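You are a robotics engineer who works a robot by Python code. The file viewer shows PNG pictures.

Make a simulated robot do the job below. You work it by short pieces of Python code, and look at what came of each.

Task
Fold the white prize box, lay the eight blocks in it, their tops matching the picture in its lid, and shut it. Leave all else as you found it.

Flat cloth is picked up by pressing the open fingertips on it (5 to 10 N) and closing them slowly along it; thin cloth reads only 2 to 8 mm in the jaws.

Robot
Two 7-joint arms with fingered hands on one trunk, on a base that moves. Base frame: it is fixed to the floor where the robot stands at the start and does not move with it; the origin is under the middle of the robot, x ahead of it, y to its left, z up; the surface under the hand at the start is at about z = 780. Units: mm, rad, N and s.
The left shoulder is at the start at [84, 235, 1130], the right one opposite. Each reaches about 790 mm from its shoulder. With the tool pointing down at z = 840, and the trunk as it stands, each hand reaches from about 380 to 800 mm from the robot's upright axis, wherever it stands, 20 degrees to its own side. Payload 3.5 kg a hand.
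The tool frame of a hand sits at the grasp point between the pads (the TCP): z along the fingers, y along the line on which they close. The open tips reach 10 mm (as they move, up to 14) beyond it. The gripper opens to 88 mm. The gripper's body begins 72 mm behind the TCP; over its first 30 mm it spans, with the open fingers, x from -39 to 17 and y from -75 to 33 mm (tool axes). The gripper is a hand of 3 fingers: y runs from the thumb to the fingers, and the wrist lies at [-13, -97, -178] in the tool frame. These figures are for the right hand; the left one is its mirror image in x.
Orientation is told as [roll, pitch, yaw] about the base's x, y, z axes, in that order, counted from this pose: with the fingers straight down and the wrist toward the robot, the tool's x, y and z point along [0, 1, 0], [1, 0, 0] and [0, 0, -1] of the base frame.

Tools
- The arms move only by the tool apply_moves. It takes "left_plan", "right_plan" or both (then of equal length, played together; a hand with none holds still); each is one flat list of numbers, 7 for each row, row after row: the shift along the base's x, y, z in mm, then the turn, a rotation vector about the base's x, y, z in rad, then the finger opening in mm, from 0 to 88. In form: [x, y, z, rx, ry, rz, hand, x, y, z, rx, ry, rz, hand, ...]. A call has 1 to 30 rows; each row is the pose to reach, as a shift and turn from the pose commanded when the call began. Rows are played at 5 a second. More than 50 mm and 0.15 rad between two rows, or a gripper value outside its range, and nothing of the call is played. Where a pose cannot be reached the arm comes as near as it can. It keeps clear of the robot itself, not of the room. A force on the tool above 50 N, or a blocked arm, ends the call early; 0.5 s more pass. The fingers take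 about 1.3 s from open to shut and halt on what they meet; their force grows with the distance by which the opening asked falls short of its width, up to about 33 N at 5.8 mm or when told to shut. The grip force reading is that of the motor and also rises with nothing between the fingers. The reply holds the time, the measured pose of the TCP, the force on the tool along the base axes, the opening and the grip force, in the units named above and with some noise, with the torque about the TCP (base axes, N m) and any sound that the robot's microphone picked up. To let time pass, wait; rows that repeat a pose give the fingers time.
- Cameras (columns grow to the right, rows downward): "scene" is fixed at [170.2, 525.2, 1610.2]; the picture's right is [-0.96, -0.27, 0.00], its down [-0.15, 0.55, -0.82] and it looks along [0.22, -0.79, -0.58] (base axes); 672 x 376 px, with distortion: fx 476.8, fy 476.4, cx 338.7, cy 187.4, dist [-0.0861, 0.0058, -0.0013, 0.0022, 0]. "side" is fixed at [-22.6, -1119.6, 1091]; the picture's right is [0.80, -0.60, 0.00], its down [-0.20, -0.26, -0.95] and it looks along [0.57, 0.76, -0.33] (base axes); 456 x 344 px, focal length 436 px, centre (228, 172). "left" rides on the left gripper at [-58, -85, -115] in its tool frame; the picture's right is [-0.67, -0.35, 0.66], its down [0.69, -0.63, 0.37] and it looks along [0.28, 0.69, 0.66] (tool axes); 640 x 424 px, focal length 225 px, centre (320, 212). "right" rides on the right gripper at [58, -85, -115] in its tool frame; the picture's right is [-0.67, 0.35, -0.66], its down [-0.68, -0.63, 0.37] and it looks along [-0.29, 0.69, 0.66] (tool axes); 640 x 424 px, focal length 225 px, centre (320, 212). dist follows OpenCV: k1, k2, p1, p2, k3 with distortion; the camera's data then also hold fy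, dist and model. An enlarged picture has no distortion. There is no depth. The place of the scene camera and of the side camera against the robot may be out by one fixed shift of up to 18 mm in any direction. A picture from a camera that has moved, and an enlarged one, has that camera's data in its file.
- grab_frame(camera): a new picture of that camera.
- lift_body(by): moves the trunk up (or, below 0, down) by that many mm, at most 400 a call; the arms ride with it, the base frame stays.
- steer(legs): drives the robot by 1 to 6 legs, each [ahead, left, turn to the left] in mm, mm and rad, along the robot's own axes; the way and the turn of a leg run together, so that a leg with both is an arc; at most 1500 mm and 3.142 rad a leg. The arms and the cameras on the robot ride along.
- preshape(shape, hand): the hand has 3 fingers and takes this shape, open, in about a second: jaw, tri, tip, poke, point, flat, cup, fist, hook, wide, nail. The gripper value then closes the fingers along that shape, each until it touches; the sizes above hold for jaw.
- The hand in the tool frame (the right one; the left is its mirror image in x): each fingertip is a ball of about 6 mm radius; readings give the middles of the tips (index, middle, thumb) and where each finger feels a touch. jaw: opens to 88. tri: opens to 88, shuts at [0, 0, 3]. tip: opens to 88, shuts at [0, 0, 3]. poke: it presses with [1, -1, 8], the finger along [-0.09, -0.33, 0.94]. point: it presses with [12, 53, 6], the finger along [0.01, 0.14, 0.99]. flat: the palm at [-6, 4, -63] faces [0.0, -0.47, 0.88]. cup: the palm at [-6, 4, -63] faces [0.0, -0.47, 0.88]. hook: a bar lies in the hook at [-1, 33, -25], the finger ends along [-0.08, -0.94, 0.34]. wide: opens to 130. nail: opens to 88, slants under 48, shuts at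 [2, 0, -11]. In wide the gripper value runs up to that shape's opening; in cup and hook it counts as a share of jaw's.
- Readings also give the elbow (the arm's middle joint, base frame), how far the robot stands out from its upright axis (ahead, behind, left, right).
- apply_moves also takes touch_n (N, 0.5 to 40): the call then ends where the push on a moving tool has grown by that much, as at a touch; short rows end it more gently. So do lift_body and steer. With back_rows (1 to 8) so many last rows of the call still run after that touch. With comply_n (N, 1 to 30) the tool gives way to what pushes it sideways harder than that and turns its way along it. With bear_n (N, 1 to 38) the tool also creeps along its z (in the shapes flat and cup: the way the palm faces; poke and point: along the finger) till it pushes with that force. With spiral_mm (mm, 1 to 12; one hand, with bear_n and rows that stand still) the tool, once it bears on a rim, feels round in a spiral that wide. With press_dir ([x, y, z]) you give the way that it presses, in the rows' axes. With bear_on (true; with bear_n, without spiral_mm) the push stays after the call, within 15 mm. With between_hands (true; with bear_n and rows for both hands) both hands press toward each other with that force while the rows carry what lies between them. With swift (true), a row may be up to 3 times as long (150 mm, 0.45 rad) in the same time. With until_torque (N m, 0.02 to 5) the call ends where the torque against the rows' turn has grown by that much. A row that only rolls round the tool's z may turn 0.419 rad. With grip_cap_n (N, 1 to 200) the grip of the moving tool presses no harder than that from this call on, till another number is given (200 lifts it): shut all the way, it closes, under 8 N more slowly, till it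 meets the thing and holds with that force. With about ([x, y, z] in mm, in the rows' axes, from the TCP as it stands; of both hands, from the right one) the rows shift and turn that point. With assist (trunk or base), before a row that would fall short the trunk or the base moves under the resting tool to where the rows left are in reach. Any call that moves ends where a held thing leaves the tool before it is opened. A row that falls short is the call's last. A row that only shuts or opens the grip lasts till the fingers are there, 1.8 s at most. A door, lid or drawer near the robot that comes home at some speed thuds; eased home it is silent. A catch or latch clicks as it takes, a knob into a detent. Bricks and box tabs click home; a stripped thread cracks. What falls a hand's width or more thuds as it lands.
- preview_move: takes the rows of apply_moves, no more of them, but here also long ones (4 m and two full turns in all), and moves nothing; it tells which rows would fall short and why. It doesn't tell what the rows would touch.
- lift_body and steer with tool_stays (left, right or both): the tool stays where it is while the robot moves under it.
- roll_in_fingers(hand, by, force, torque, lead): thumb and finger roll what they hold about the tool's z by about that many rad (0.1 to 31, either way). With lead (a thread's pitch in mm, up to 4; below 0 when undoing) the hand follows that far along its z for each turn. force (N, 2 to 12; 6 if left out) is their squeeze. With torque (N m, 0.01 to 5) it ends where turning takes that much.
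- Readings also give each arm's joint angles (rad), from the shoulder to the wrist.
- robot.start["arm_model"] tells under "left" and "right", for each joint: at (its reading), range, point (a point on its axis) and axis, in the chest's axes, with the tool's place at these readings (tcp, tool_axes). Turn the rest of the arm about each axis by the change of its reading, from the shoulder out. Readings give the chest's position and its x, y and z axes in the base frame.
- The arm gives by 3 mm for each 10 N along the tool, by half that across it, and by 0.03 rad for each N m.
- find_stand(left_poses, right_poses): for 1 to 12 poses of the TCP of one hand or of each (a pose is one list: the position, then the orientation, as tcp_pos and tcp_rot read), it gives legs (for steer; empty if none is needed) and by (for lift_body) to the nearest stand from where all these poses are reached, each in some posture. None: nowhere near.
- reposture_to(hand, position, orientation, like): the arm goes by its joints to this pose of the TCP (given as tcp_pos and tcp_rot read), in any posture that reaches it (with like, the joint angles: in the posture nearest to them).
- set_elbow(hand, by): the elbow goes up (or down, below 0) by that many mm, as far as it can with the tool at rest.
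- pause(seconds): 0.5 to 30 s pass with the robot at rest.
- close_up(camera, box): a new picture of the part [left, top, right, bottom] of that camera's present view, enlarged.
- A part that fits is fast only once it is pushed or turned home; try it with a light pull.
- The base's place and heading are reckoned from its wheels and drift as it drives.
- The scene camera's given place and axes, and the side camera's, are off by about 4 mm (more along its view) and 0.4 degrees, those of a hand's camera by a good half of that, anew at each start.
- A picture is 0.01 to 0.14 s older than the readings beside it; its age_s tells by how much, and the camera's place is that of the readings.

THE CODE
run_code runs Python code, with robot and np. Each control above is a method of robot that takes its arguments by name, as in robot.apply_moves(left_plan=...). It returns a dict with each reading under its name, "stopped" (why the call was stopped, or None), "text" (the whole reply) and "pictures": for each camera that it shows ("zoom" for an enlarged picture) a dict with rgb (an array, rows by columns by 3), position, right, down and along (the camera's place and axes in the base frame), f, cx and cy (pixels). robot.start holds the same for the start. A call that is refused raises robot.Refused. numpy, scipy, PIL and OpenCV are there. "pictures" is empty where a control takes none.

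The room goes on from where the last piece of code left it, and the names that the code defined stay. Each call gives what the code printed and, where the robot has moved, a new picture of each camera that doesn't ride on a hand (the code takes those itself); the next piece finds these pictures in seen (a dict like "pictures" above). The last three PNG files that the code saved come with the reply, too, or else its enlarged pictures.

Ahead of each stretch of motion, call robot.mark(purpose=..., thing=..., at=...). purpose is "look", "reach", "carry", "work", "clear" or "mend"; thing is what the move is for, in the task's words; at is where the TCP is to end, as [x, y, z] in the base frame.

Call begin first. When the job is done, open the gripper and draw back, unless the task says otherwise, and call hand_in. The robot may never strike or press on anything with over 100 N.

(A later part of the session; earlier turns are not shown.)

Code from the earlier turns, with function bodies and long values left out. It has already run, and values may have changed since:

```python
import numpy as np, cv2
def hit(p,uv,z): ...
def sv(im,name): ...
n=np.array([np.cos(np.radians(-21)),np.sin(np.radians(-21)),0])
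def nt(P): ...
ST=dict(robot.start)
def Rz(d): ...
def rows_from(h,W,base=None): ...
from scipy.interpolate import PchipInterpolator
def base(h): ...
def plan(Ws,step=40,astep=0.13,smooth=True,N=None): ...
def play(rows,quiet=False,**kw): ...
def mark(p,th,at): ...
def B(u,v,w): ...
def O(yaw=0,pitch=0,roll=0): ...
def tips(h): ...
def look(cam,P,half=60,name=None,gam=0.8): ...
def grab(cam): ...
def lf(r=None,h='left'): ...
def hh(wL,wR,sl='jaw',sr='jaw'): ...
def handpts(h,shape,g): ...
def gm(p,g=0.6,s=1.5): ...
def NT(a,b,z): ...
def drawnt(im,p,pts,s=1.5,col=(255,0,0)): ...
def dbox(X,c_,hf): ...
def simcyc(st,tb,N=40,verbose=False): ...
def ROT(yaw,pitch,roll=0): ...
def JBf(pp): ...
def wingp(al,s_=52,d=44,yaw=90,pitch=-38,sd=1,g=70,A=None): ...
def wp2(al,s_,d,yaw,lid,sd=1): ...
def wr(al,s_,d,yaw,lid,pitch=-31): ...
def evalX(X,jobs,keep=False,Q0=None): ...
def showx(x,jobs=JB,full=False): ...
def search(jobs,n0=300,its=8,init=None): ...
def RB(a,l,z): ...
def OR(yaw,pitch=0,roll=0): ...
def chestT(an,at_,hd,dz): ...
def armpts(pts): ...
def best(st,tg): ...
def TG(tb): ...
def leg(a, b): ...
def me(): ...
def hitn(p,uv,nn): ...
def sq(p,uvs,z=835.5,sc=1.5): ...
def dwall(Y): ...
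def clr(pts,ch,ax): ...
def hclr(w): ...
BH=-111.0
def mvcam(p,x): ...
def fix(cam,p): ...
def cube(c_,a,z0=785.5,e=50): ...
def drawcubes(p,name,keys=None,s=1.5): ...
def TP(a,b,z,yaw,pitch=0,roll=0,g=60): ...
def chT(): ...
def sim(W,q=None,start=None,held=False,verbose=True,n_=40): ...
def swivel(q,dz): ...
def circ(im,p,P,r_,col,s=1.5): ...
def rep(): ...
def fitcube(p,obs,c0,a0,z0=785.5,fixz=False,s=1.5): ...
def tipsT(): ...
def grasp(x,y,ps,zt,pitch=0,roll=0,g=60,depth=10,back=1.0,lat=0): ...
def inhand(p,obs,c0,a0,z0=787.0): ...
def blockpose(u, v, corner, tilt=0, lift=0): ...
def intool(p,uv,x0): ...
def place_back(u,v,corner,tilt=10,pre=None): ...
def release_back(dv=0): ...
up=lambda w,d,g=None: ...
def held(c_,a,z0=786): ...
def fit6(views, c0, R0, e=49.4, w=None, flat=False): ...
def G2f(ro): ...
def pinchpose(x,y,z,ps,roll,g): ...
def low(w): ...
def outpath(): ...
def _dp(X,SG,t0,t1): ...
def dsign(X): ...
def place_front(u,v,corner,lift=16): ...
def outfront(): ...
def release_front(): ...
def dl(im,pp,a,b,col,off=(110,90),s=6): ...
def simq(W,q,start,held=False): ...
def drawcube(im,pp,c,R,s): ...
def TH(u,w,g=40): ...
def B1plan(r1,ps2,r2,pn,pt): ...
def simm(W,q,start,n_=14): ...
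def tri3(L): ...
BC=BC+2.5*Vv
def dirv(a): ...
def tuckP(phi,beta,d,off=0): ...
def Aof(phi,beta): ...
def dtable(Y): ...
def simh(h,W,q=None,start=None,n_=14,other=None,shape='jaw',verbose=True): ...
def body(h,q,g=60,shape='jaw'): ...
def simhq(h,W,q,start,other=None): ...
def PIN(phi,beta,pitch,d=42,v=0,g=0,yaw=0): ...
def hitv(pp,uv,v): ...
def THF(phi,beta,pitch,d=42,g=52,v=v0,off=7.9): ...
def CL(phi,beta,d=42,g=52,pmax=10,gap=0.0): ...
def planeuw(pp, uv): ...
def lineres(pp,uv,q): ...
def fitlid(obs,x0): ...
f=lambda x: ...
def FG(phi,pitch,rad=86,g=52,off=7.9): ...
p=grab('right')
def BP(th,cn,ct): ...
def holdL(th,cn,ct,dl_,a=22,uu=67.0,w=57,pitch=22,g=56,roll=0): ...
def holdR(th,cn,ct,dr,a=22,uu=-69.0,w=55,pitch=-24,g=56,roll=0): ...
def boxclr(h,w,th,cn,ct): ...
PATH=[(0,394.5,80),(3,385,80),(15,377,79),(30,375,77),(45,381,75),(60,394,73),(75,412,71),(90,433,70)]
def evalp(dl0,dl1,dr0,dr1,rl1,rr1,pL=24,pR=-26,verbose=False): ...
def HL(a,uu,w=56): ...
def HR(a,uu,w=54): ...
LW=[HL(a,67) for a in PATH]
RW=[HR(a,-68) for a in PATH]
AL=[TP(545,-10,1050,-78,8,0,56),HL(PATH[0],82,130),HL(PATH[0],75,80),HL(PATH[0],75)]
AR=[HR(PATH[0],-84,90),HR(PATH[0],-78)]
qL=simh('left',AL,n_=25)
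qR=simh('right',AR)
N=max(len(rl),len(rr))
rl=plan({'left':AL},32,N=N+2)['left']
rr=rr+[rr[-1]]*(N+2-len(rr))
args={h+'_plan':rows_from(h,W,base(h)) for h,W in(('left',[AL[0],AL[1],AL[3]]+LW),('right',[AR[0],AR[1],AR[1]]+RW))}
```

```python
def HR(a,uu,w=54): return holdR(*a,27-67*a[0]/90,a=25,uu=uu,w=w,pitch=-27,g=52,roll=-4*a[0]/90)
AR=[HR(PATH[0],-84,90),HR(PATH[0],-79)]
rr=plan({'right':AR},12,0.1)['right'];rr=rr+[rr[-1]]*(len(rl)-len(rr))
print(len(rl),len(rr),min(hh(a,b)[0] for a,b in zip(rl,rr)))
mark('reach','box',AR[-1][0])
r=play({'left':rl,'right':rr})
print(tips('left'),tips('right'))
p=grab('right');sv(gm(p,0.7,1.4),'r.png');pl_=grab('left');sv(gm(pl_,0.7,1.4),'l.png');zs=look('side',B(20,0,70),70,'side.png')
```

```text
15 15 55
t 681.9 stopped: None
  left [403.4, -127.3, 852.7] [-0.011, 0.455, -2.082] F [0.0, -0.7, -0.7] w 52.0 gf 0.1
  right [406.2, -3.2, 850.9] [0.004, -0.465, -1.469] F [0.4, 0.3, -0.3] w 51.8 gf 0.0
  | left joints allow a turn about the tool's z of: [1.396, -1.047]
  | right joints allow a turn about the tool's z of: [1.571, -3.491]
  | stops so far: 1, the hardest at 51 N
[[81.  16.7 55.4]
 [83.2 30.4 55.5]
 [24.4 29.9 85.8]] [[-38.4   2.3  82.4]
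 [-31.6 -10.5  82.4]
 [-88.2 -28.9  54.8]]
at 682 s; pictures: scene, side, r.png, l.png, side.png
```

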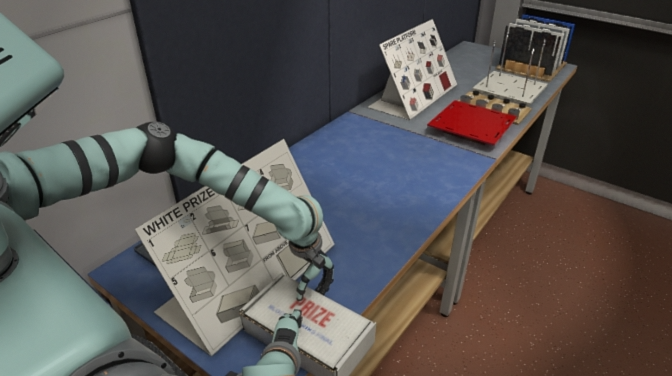

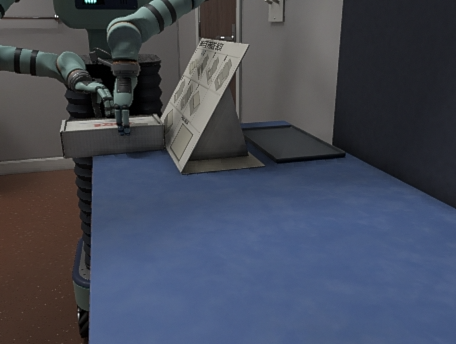

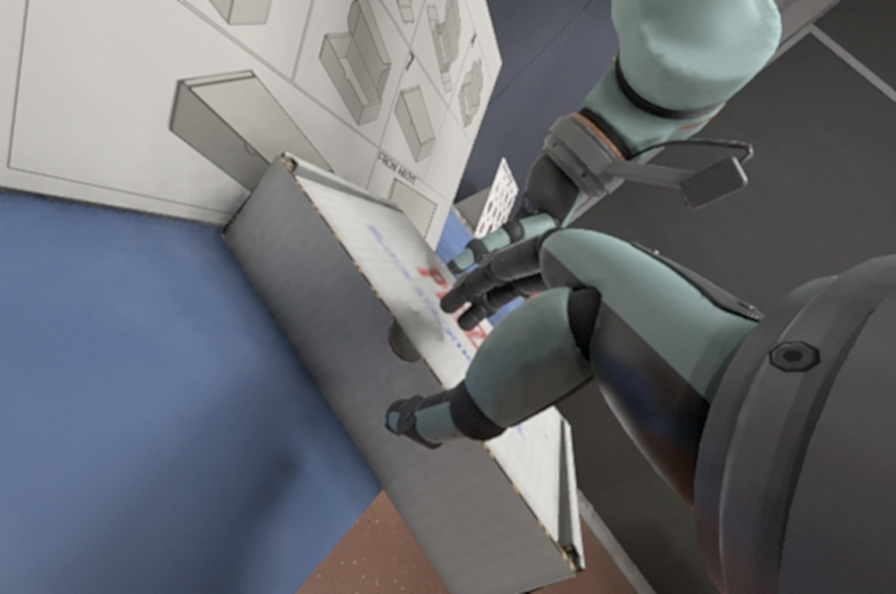

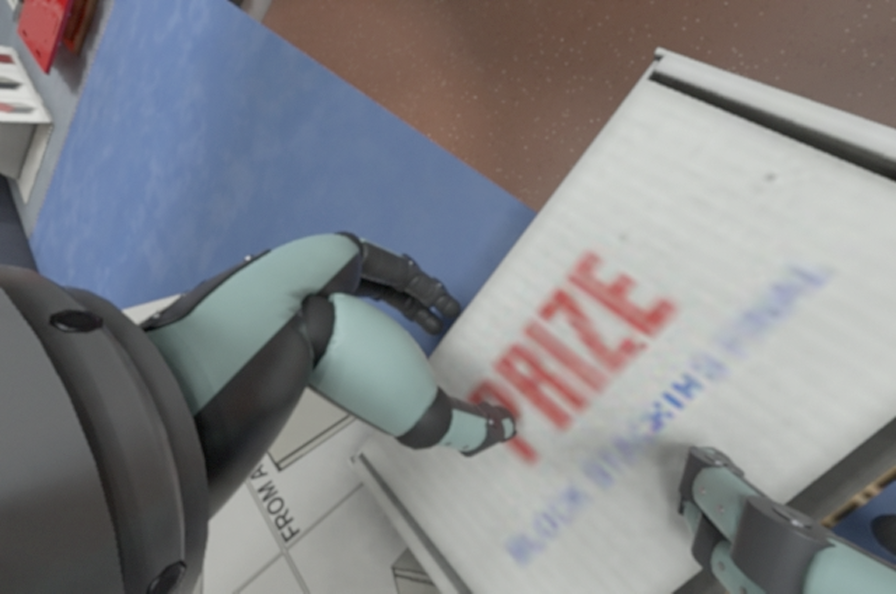

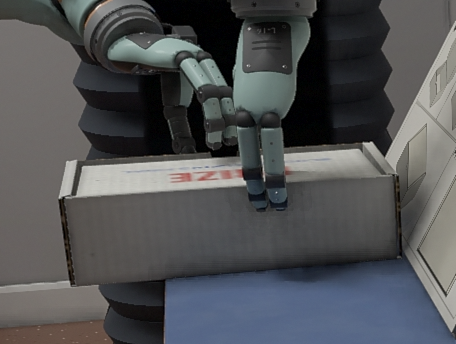

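```python
sL=np.array([73,71,69.5,68,67,66,65,64,63]);sR=np.array([-75,-71.5,-69,-67,-65,-63.5,-62,-60.5,-59])
r=play({'left':[HL(PATH[0],a) for a in sL],'right':[HR(PATH[0],a) for a in sR]},touch_n=7)
print(tips('left'),tips('right'),lf(),lf(h='right'))
p=grab('right');sv(gm(p,0.7,1.4),'r.png');z2=look('scene',B(-10,0,50),85,'box.png')
```

```text
t 684.2 stopped: None
  left [406.8, -117.9, 854.5] [-0.01, 0.451, -2.078] F [-1.5, -6.1, 0.5] w 54.1 gf 0.2
  right [400.8, -21.6, 850.6] [0.006, -0.459, -1.471] F [0.9, 5.0, 0.3] w 53.3 gf 0.0
  | left_touch: [[-4.5, 30.5, 5.0], [8.6, 29.0, 5.7], -]
  | right_touch: [-, -, [-1.3, -32.1, 3.9]]
  | left joints allow a turn about the tool's z of: [1.396, -1.222]
  | right joints allow a turn about the tool's z of: [1.571, -2.269]
  | stops so far: 1, the hardest at 51 N
[[72.5 15.8 57.2]
 [73.7 30.9 57.4]
 [14.4 29.6 87.4]] [[-19.2   3.8  81.9]
 [-12.4  -9.   81.9]
 [-72.1 -27.2  53. ]] (array([6.2, 0.8, 0.5]), array([ 0.03, -0.12,  0.09])) (array([-5. , -1. ,  0.3]), array([-0.02,  0.1 , -0.07]))
at 684 s; pictures: scene, side, r.png, box.png
```

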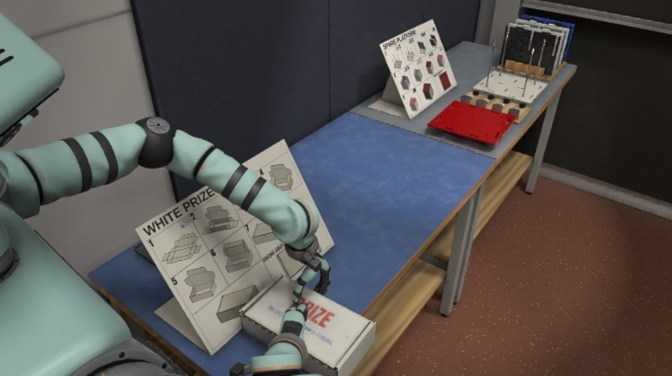

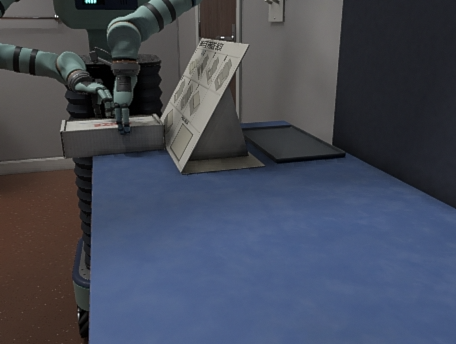

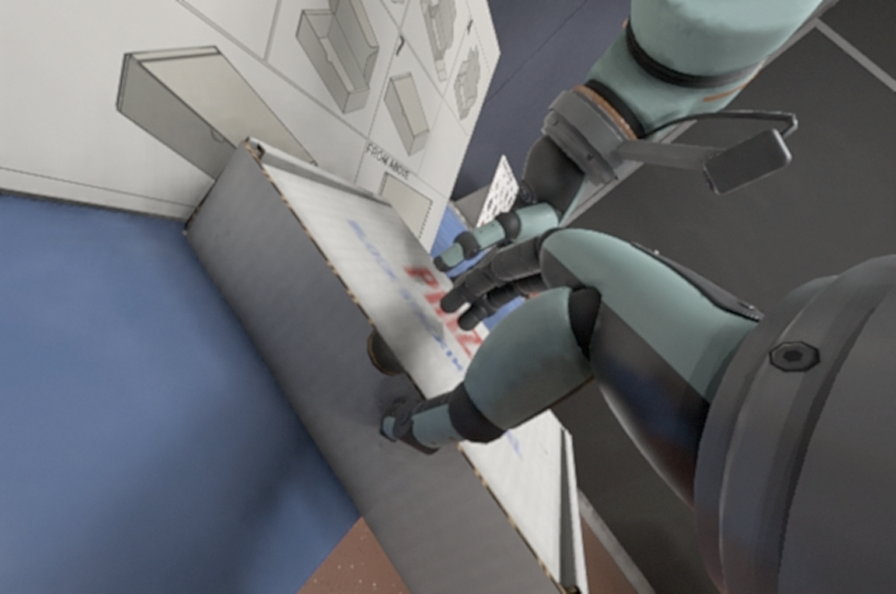

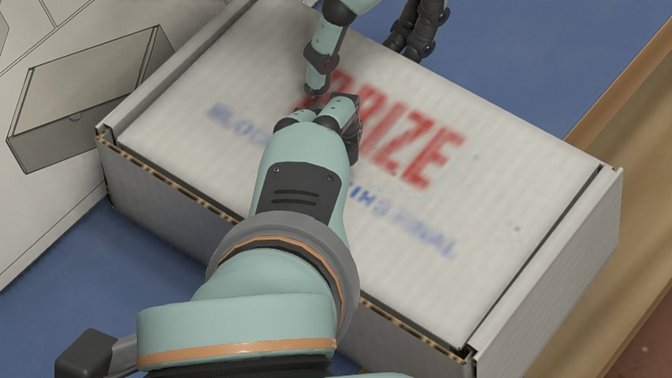

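```python
uL,uR=60.5,-56
def both(P_): return plan({'left':[HL(a,uL) for a in P_],'right':[HR(a,uR) for a in P_]},9,0.07)
def interpP(th):
    A=np.array(PATH,float);return (th,float(PchipInterpolator(A[:,0],A[:,1])(th)),float(np.interp(th,A[:,0],A[:,2])))
P1_=[PATH[0],(0.5,391,80),(1.5,387.5,80)]+[interpP(a) for a in(3.5,7,11,15.5,20,25,30)]
mark('carry','box',HR(PATH[-1],uR)[0])
r=play({'left':[HL(a,uL) for a in P1_],'right':[HR(a,uR) for a in P1_]})
print(tips('left'),tips('right'),lf(),lf(h='right'))
z2=look('scene',B(-10,0,50),95);im=gm(z2,0.8,1.4)
def drawbox(im,pp,a,s):
    c,Rb=BP(*a)
    for w_ in(0,70):
        Q=[nt(c+Rb@np.array([x,y,w_])) for x,y in((-67,-123),(67,-123),(67,123),(-67,123),(-67,-123))];drawnt(im,pp,Q,s,(255,0,0))
drawbox(im,z2,P1_[-1],1.4);sv(im,'box.png');zs=look('side',B(20,0,70),70,'side.png')
```

```text
t 686.7 stopped: None
  left [417.7, -103.6, 853.4] [0.06, 0.445, -1.737] F [4.2, -8.7, -0.2] w 52.5 gf 0.1
  right [347.8, -28.9, 851.3] [-0.019, -0.466, -1.338] F [-3.3, 8.8, -1.2] w 51.9 gf 0.0
  | left_touch: [[-7.5, 28.3, 4.5], -, -]
  | right_touch: [-, -, [-2.0, -30.7, 4.0]]
  | left joints allow a turn about the tool's z of: [1.92, -1.047]
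  | right joints allow a turn about the tool's z of: [1.92, -2.443]
  | stops so far: 1, the hardest at 51 N
[[54.7 30.9 55.8]
 [52.1 45.2 57.4]
 [-2.6 24.5 86.2]] [[  4.  -40.   82.7]
 [ 12.3 -52.   83. ]
 [-39.8 -79.   54.8]] (array([ 6.6,  7. , -0.2]), array([ 0.12, -0.08,  0.19])) (array([-7. , -6.2, -1.2]), array([-0.12,  0.08,  0.02]))
at 687 s; pictures: scene, side, box.png, side.png
```

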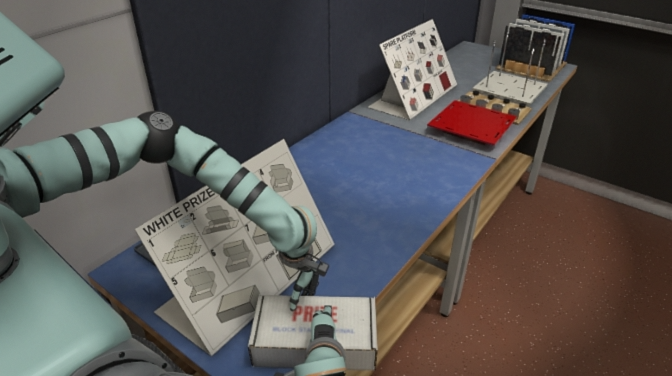

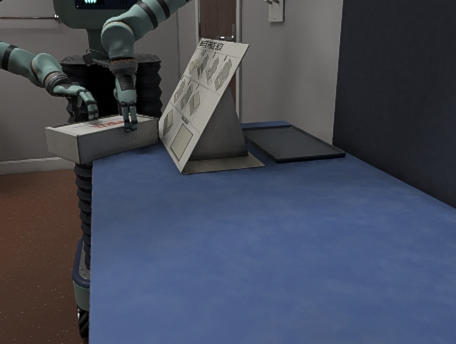

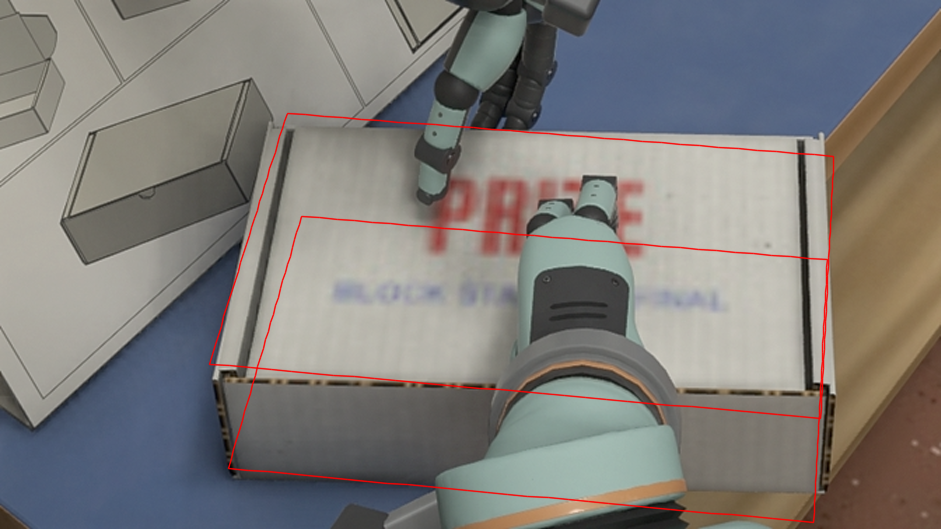

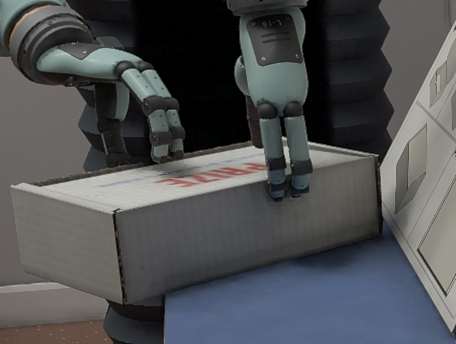

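```python
P2_=[]
for a in np.arange(35,83,4.7):
    ta=min(90,a*1.1);q_=interpP(ta);P2_.append((float(a),q_[1]-3*(1-(ta/90)**6),q_[2]))
print(np.round(P2_,1))
r=play({'left':[HL(a,uL) for a in P2_],'right':[HR(a,uR) for a in P2_]})
print(lf(),lf(h='right'),np.round(ST['left_joint angles'],2),nt(np.array(ST['left_elbow'])))
z2=look('scene',NT(433,70,820),105);im=gm(z2,0.8,1.4)
drawbox(im,z2,(90,433,70),1.4);sv(im,'box.png');zs=look('side',NT(433,70,820),60,'side.png');p=grab('right');im=gm(p,0.7,1.4);drawbox(im,p,(90,433,70),1.4);sv(im,'r.png')
```

```text
[[ 35.  374.5  75.9]
 [ 39.7 377.3  75.2]
 [ 44.4 380.6  74.5]
 [ 49.1 385.2  73.8]
 [ 53.8 390.4  73.1]
 [ 58.5 396.1  72.4]
 [ 63.2 402.6  71.7]
 [ 67.9 409.6  71. ]
 [ 72.6 416.9  70.7]
 [ 77.3 424.8  70.3]
 [ 82.  433.   70. ]]
t 689.5 stopped: None
  left [492.5, -79.8, 851.5] [0.16, 0.447, -1.154] F [9.1, -4.1, 1.9] w 51.8 gf 0.0
  right [371.8, -103.8, 851.4] [-0.072, -0.465, -1.096] F [-10.2, 3.3, -1.6] w 51.1 gf 0.0
  | left_touch: [[-7.2, 29.5, 4.2], -, -]
  | right_touch: [-, -, [1.2, -28.8, 4.0]]
  | left joints allow a turn about the tool's z of: [1.222, -0.873]
  | right joints allow a turn about the tool's z of: [1.396, -2.793]
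  | stops so far: 1, the hardest at 51 N
(array([ 0.6, 10. ,  1.9]), array([ 0.24, -0.06,  0.25])) (array([  0.6, -10.7,  -1.6]), array([-0.16,  0.  ,  0.18])) [ 1.6   0.55 -1.97  1.64  1.84 -1.3   2.57] [ 684.5  153.6 1241.9]
at 689 s; pictures: scene, side, box.png, side.png, r.png
```

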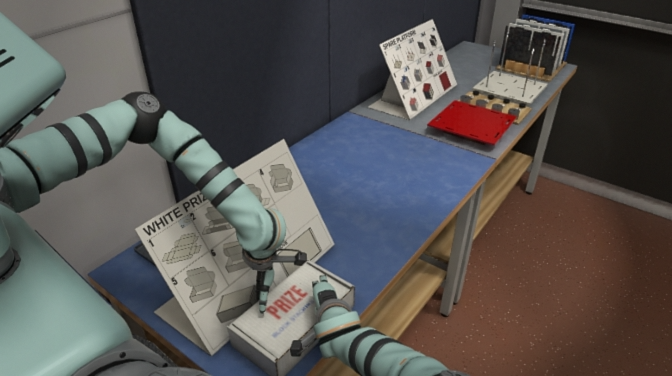

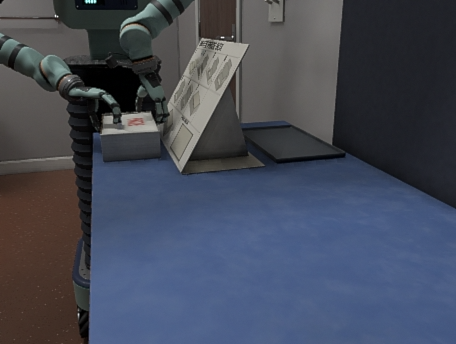

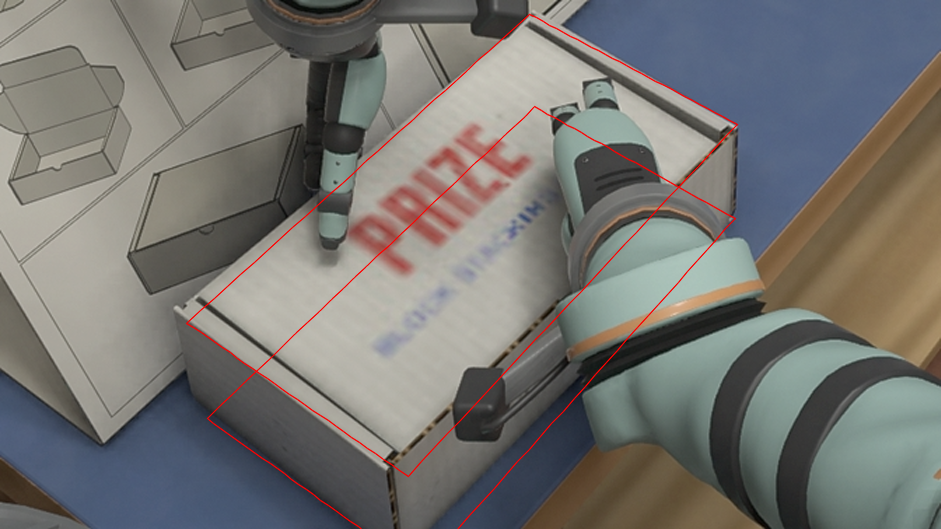

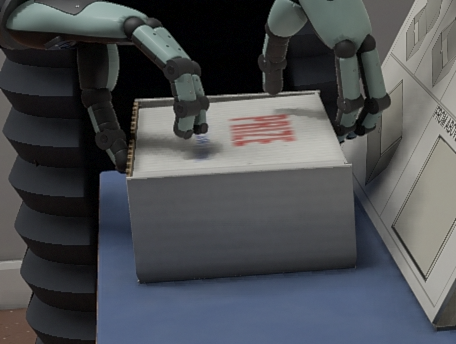

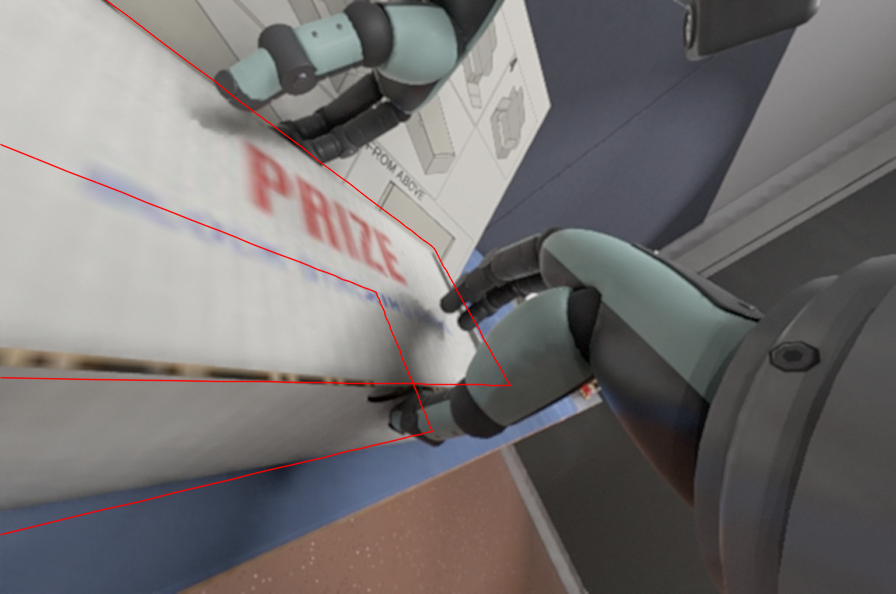

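```python
a=P2_[-1]
rel={'left':[HL(a,u_) for u_ in(64,68,72,76)],'right':[HR(a,u_) for u_ in(-61,-67,-74,-82)]}
eL,eR=rel['left'][-1],rel['right'][-1]
OL=[(eL[0]+[0,0,35]+2*n,eL[1],56),TP(480,95,975,-62,12,4,70),TP(520,130,1060,-75,0,0,80)]
OR_=[(eR[0]+[0,0,30]-10*n,eR[1],56),TP(300,80,930,-45,-20,0,70),TP(190,140,980,-55,-10,0,80)]
qL=simh('left',[eL]+OL,n_=20);qR=simh('right',[eR]+OR_,n_=20,other=body('left',qL))
mark('clear','box',OR_[-1][0])
r=play(rel,quiet=True)
rows=plan({'left':OL,'right':OR_},25,0.12);print([hh(a_,b_)[0] for a_,b_ in zip(rows['left'],rows['right'])])
r=play(rows)
z2=look('scene',NT(433,70,820),90,'box.png');zs=look('side',NT(433,70,820),50,'side.png');p=grab('right');sv(gm(p,0.7,1.4),'r.png')
```

```text
armsign own handsign table other wall [ 85. 134.  17.  47. 999. 189.] err 0.000 mg 0.14 j6 1.29 [ 2.13  0.88 -1.96  2.37  1.61 -1.54  2.76] elbow [ 738.  210. 1408.]
armsign own handsign table other wall [265. 153. 129.  47. 175. 656.] err 0.000 mg 0.16 j6 0.41 [ 1.62  1.52 -2.07  2.35  0.33 -0.45  1.54] elbow [ -82.  365. 1313.]
[59, 66, 74, 81, 90, 104, 124, 149, 178, 209, 242]
t 694.2 stopped: None
  left [533.5, -64.9, 1061.2] [-0.005, 0.002, -1.683] F [0.1, 0.2, 0.5] w 80.3 gf 0.0
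  right [227.4, 63.5, 980.4] [0.006, -0.17, -1.327] F [0.4, -1.0, 0.3] w 79.8 gf 0.0
  | left joints allow a turn about the tool's z of: [1.222, -1.222]
  | right joints allow a turn about the tool's z of: [1.222, -4.887]
  | stops so far: 1, the hardest at 51 N
at 694 s; pictures: scene, side, box.png, side.png, r.png
```

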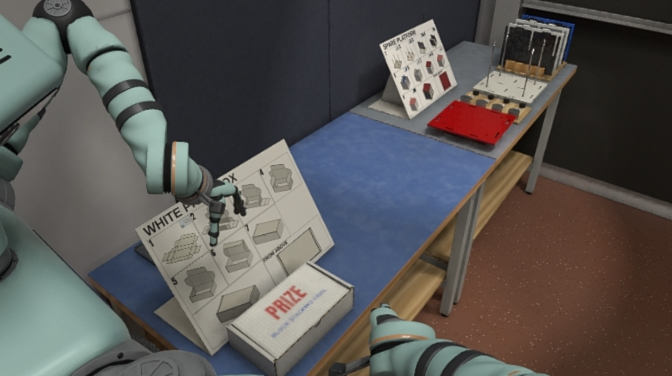

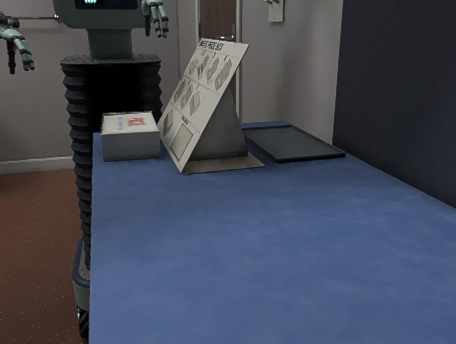

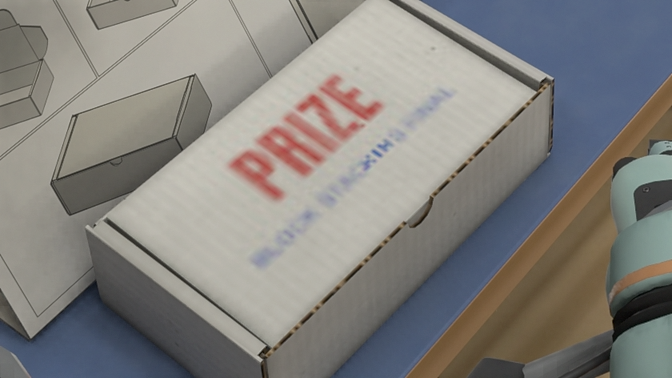

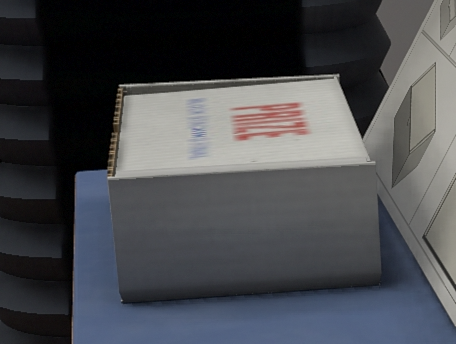

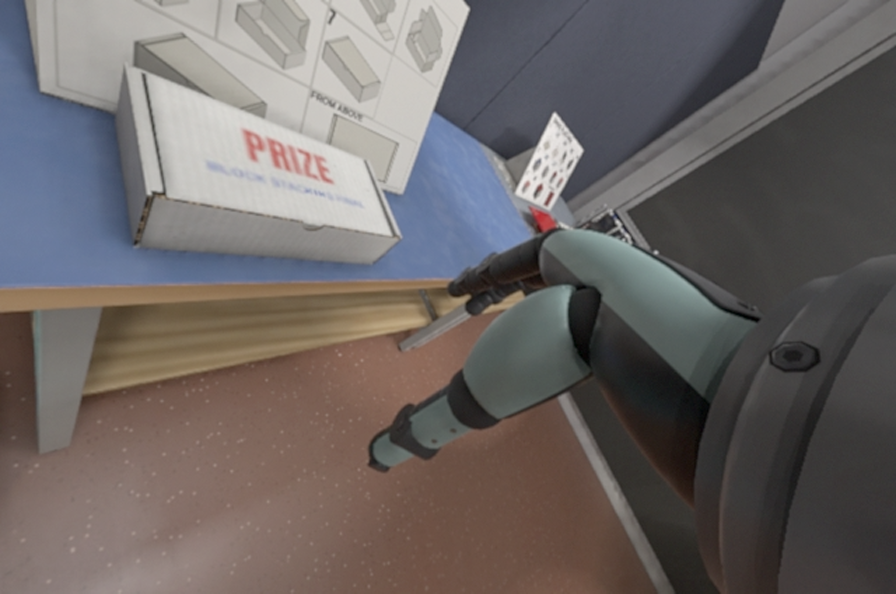

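```python
r=robot.pause(seconds=6);print([l for l in r['text'].split('\n') if 'heard' in l or 'stops' in l or 'leant' in l])
z3=look('scene',NT(433,70,820),90,'box.png');print('box change',np.abs(cv2.GaussianBlur(np.asarray(z3['rgb']).astype(np.float32),(0,0),2)-cv2.GaussianBlur(np.asarray(z2['rgb']).astype(np.float32),(0,0),2)).max())
for cam in('scene','side'):
    a=np.asarray(robot.start['pictures'][cam]['rgb']);b=np.asarray(grab(cam)['rgb'])
    sv(cv2.resize(np.hstack([a,b]) if cam=='side' else np.vstack([a,b]),None,fx=1.5,fy=1.5,interpolation=cv2.INTER_CUBIC),cam+'_cmp.png')
```

```text
['stops so far: 1, the hardest at 51 N']
box change 12.210808
at 700 s; pictures: scene, side, box.png, scene_cmp.png, side_cmp.png
```

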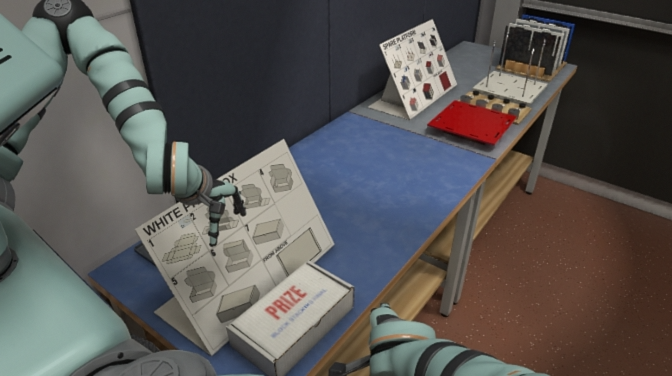

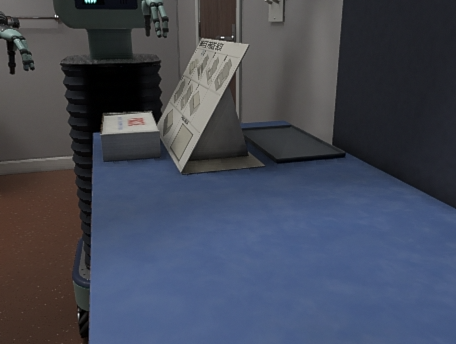

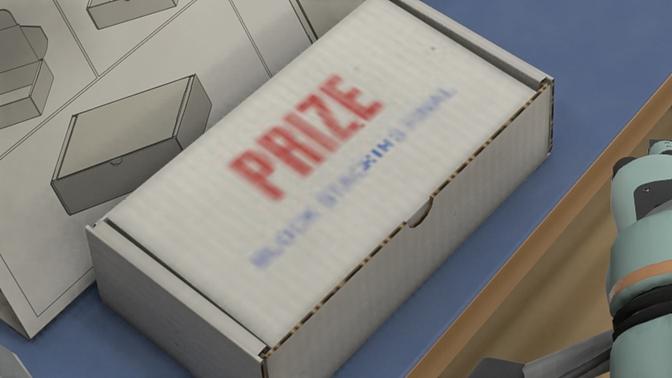

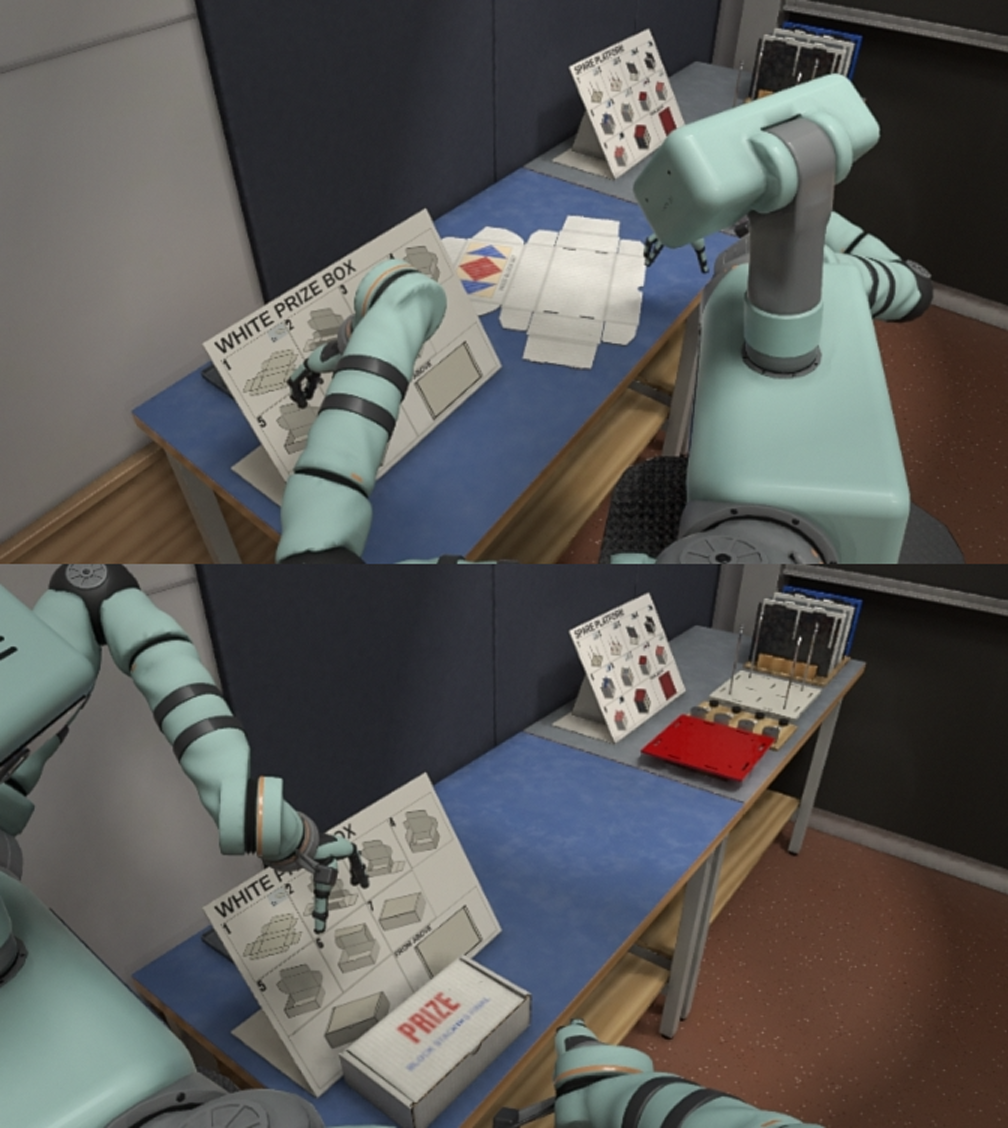

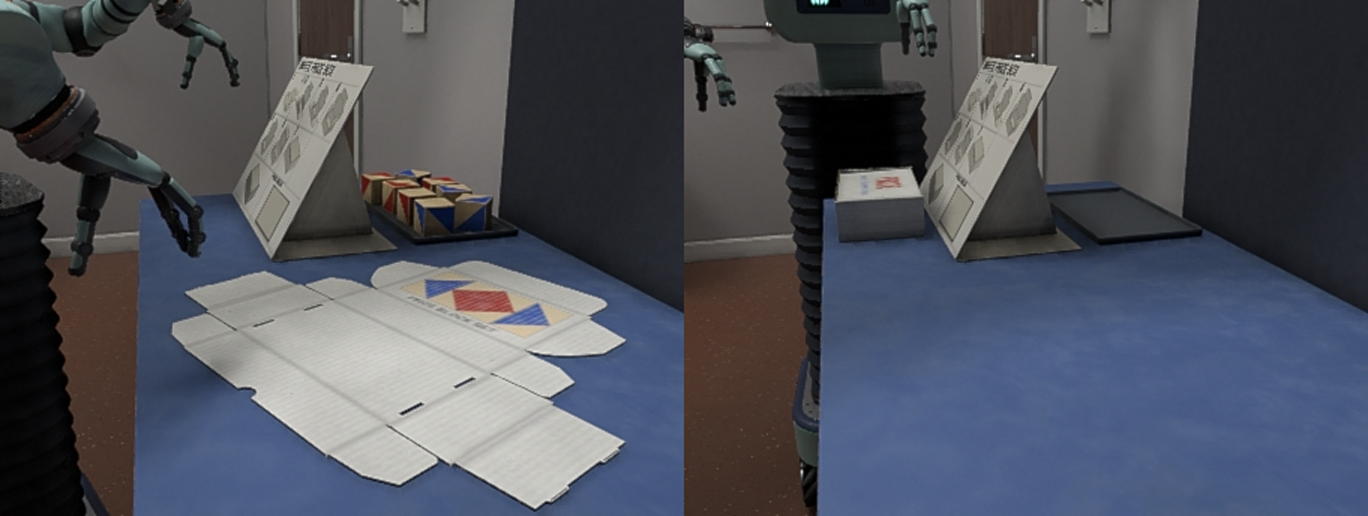

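Request:
hand_in()

```text
Handed in.
```

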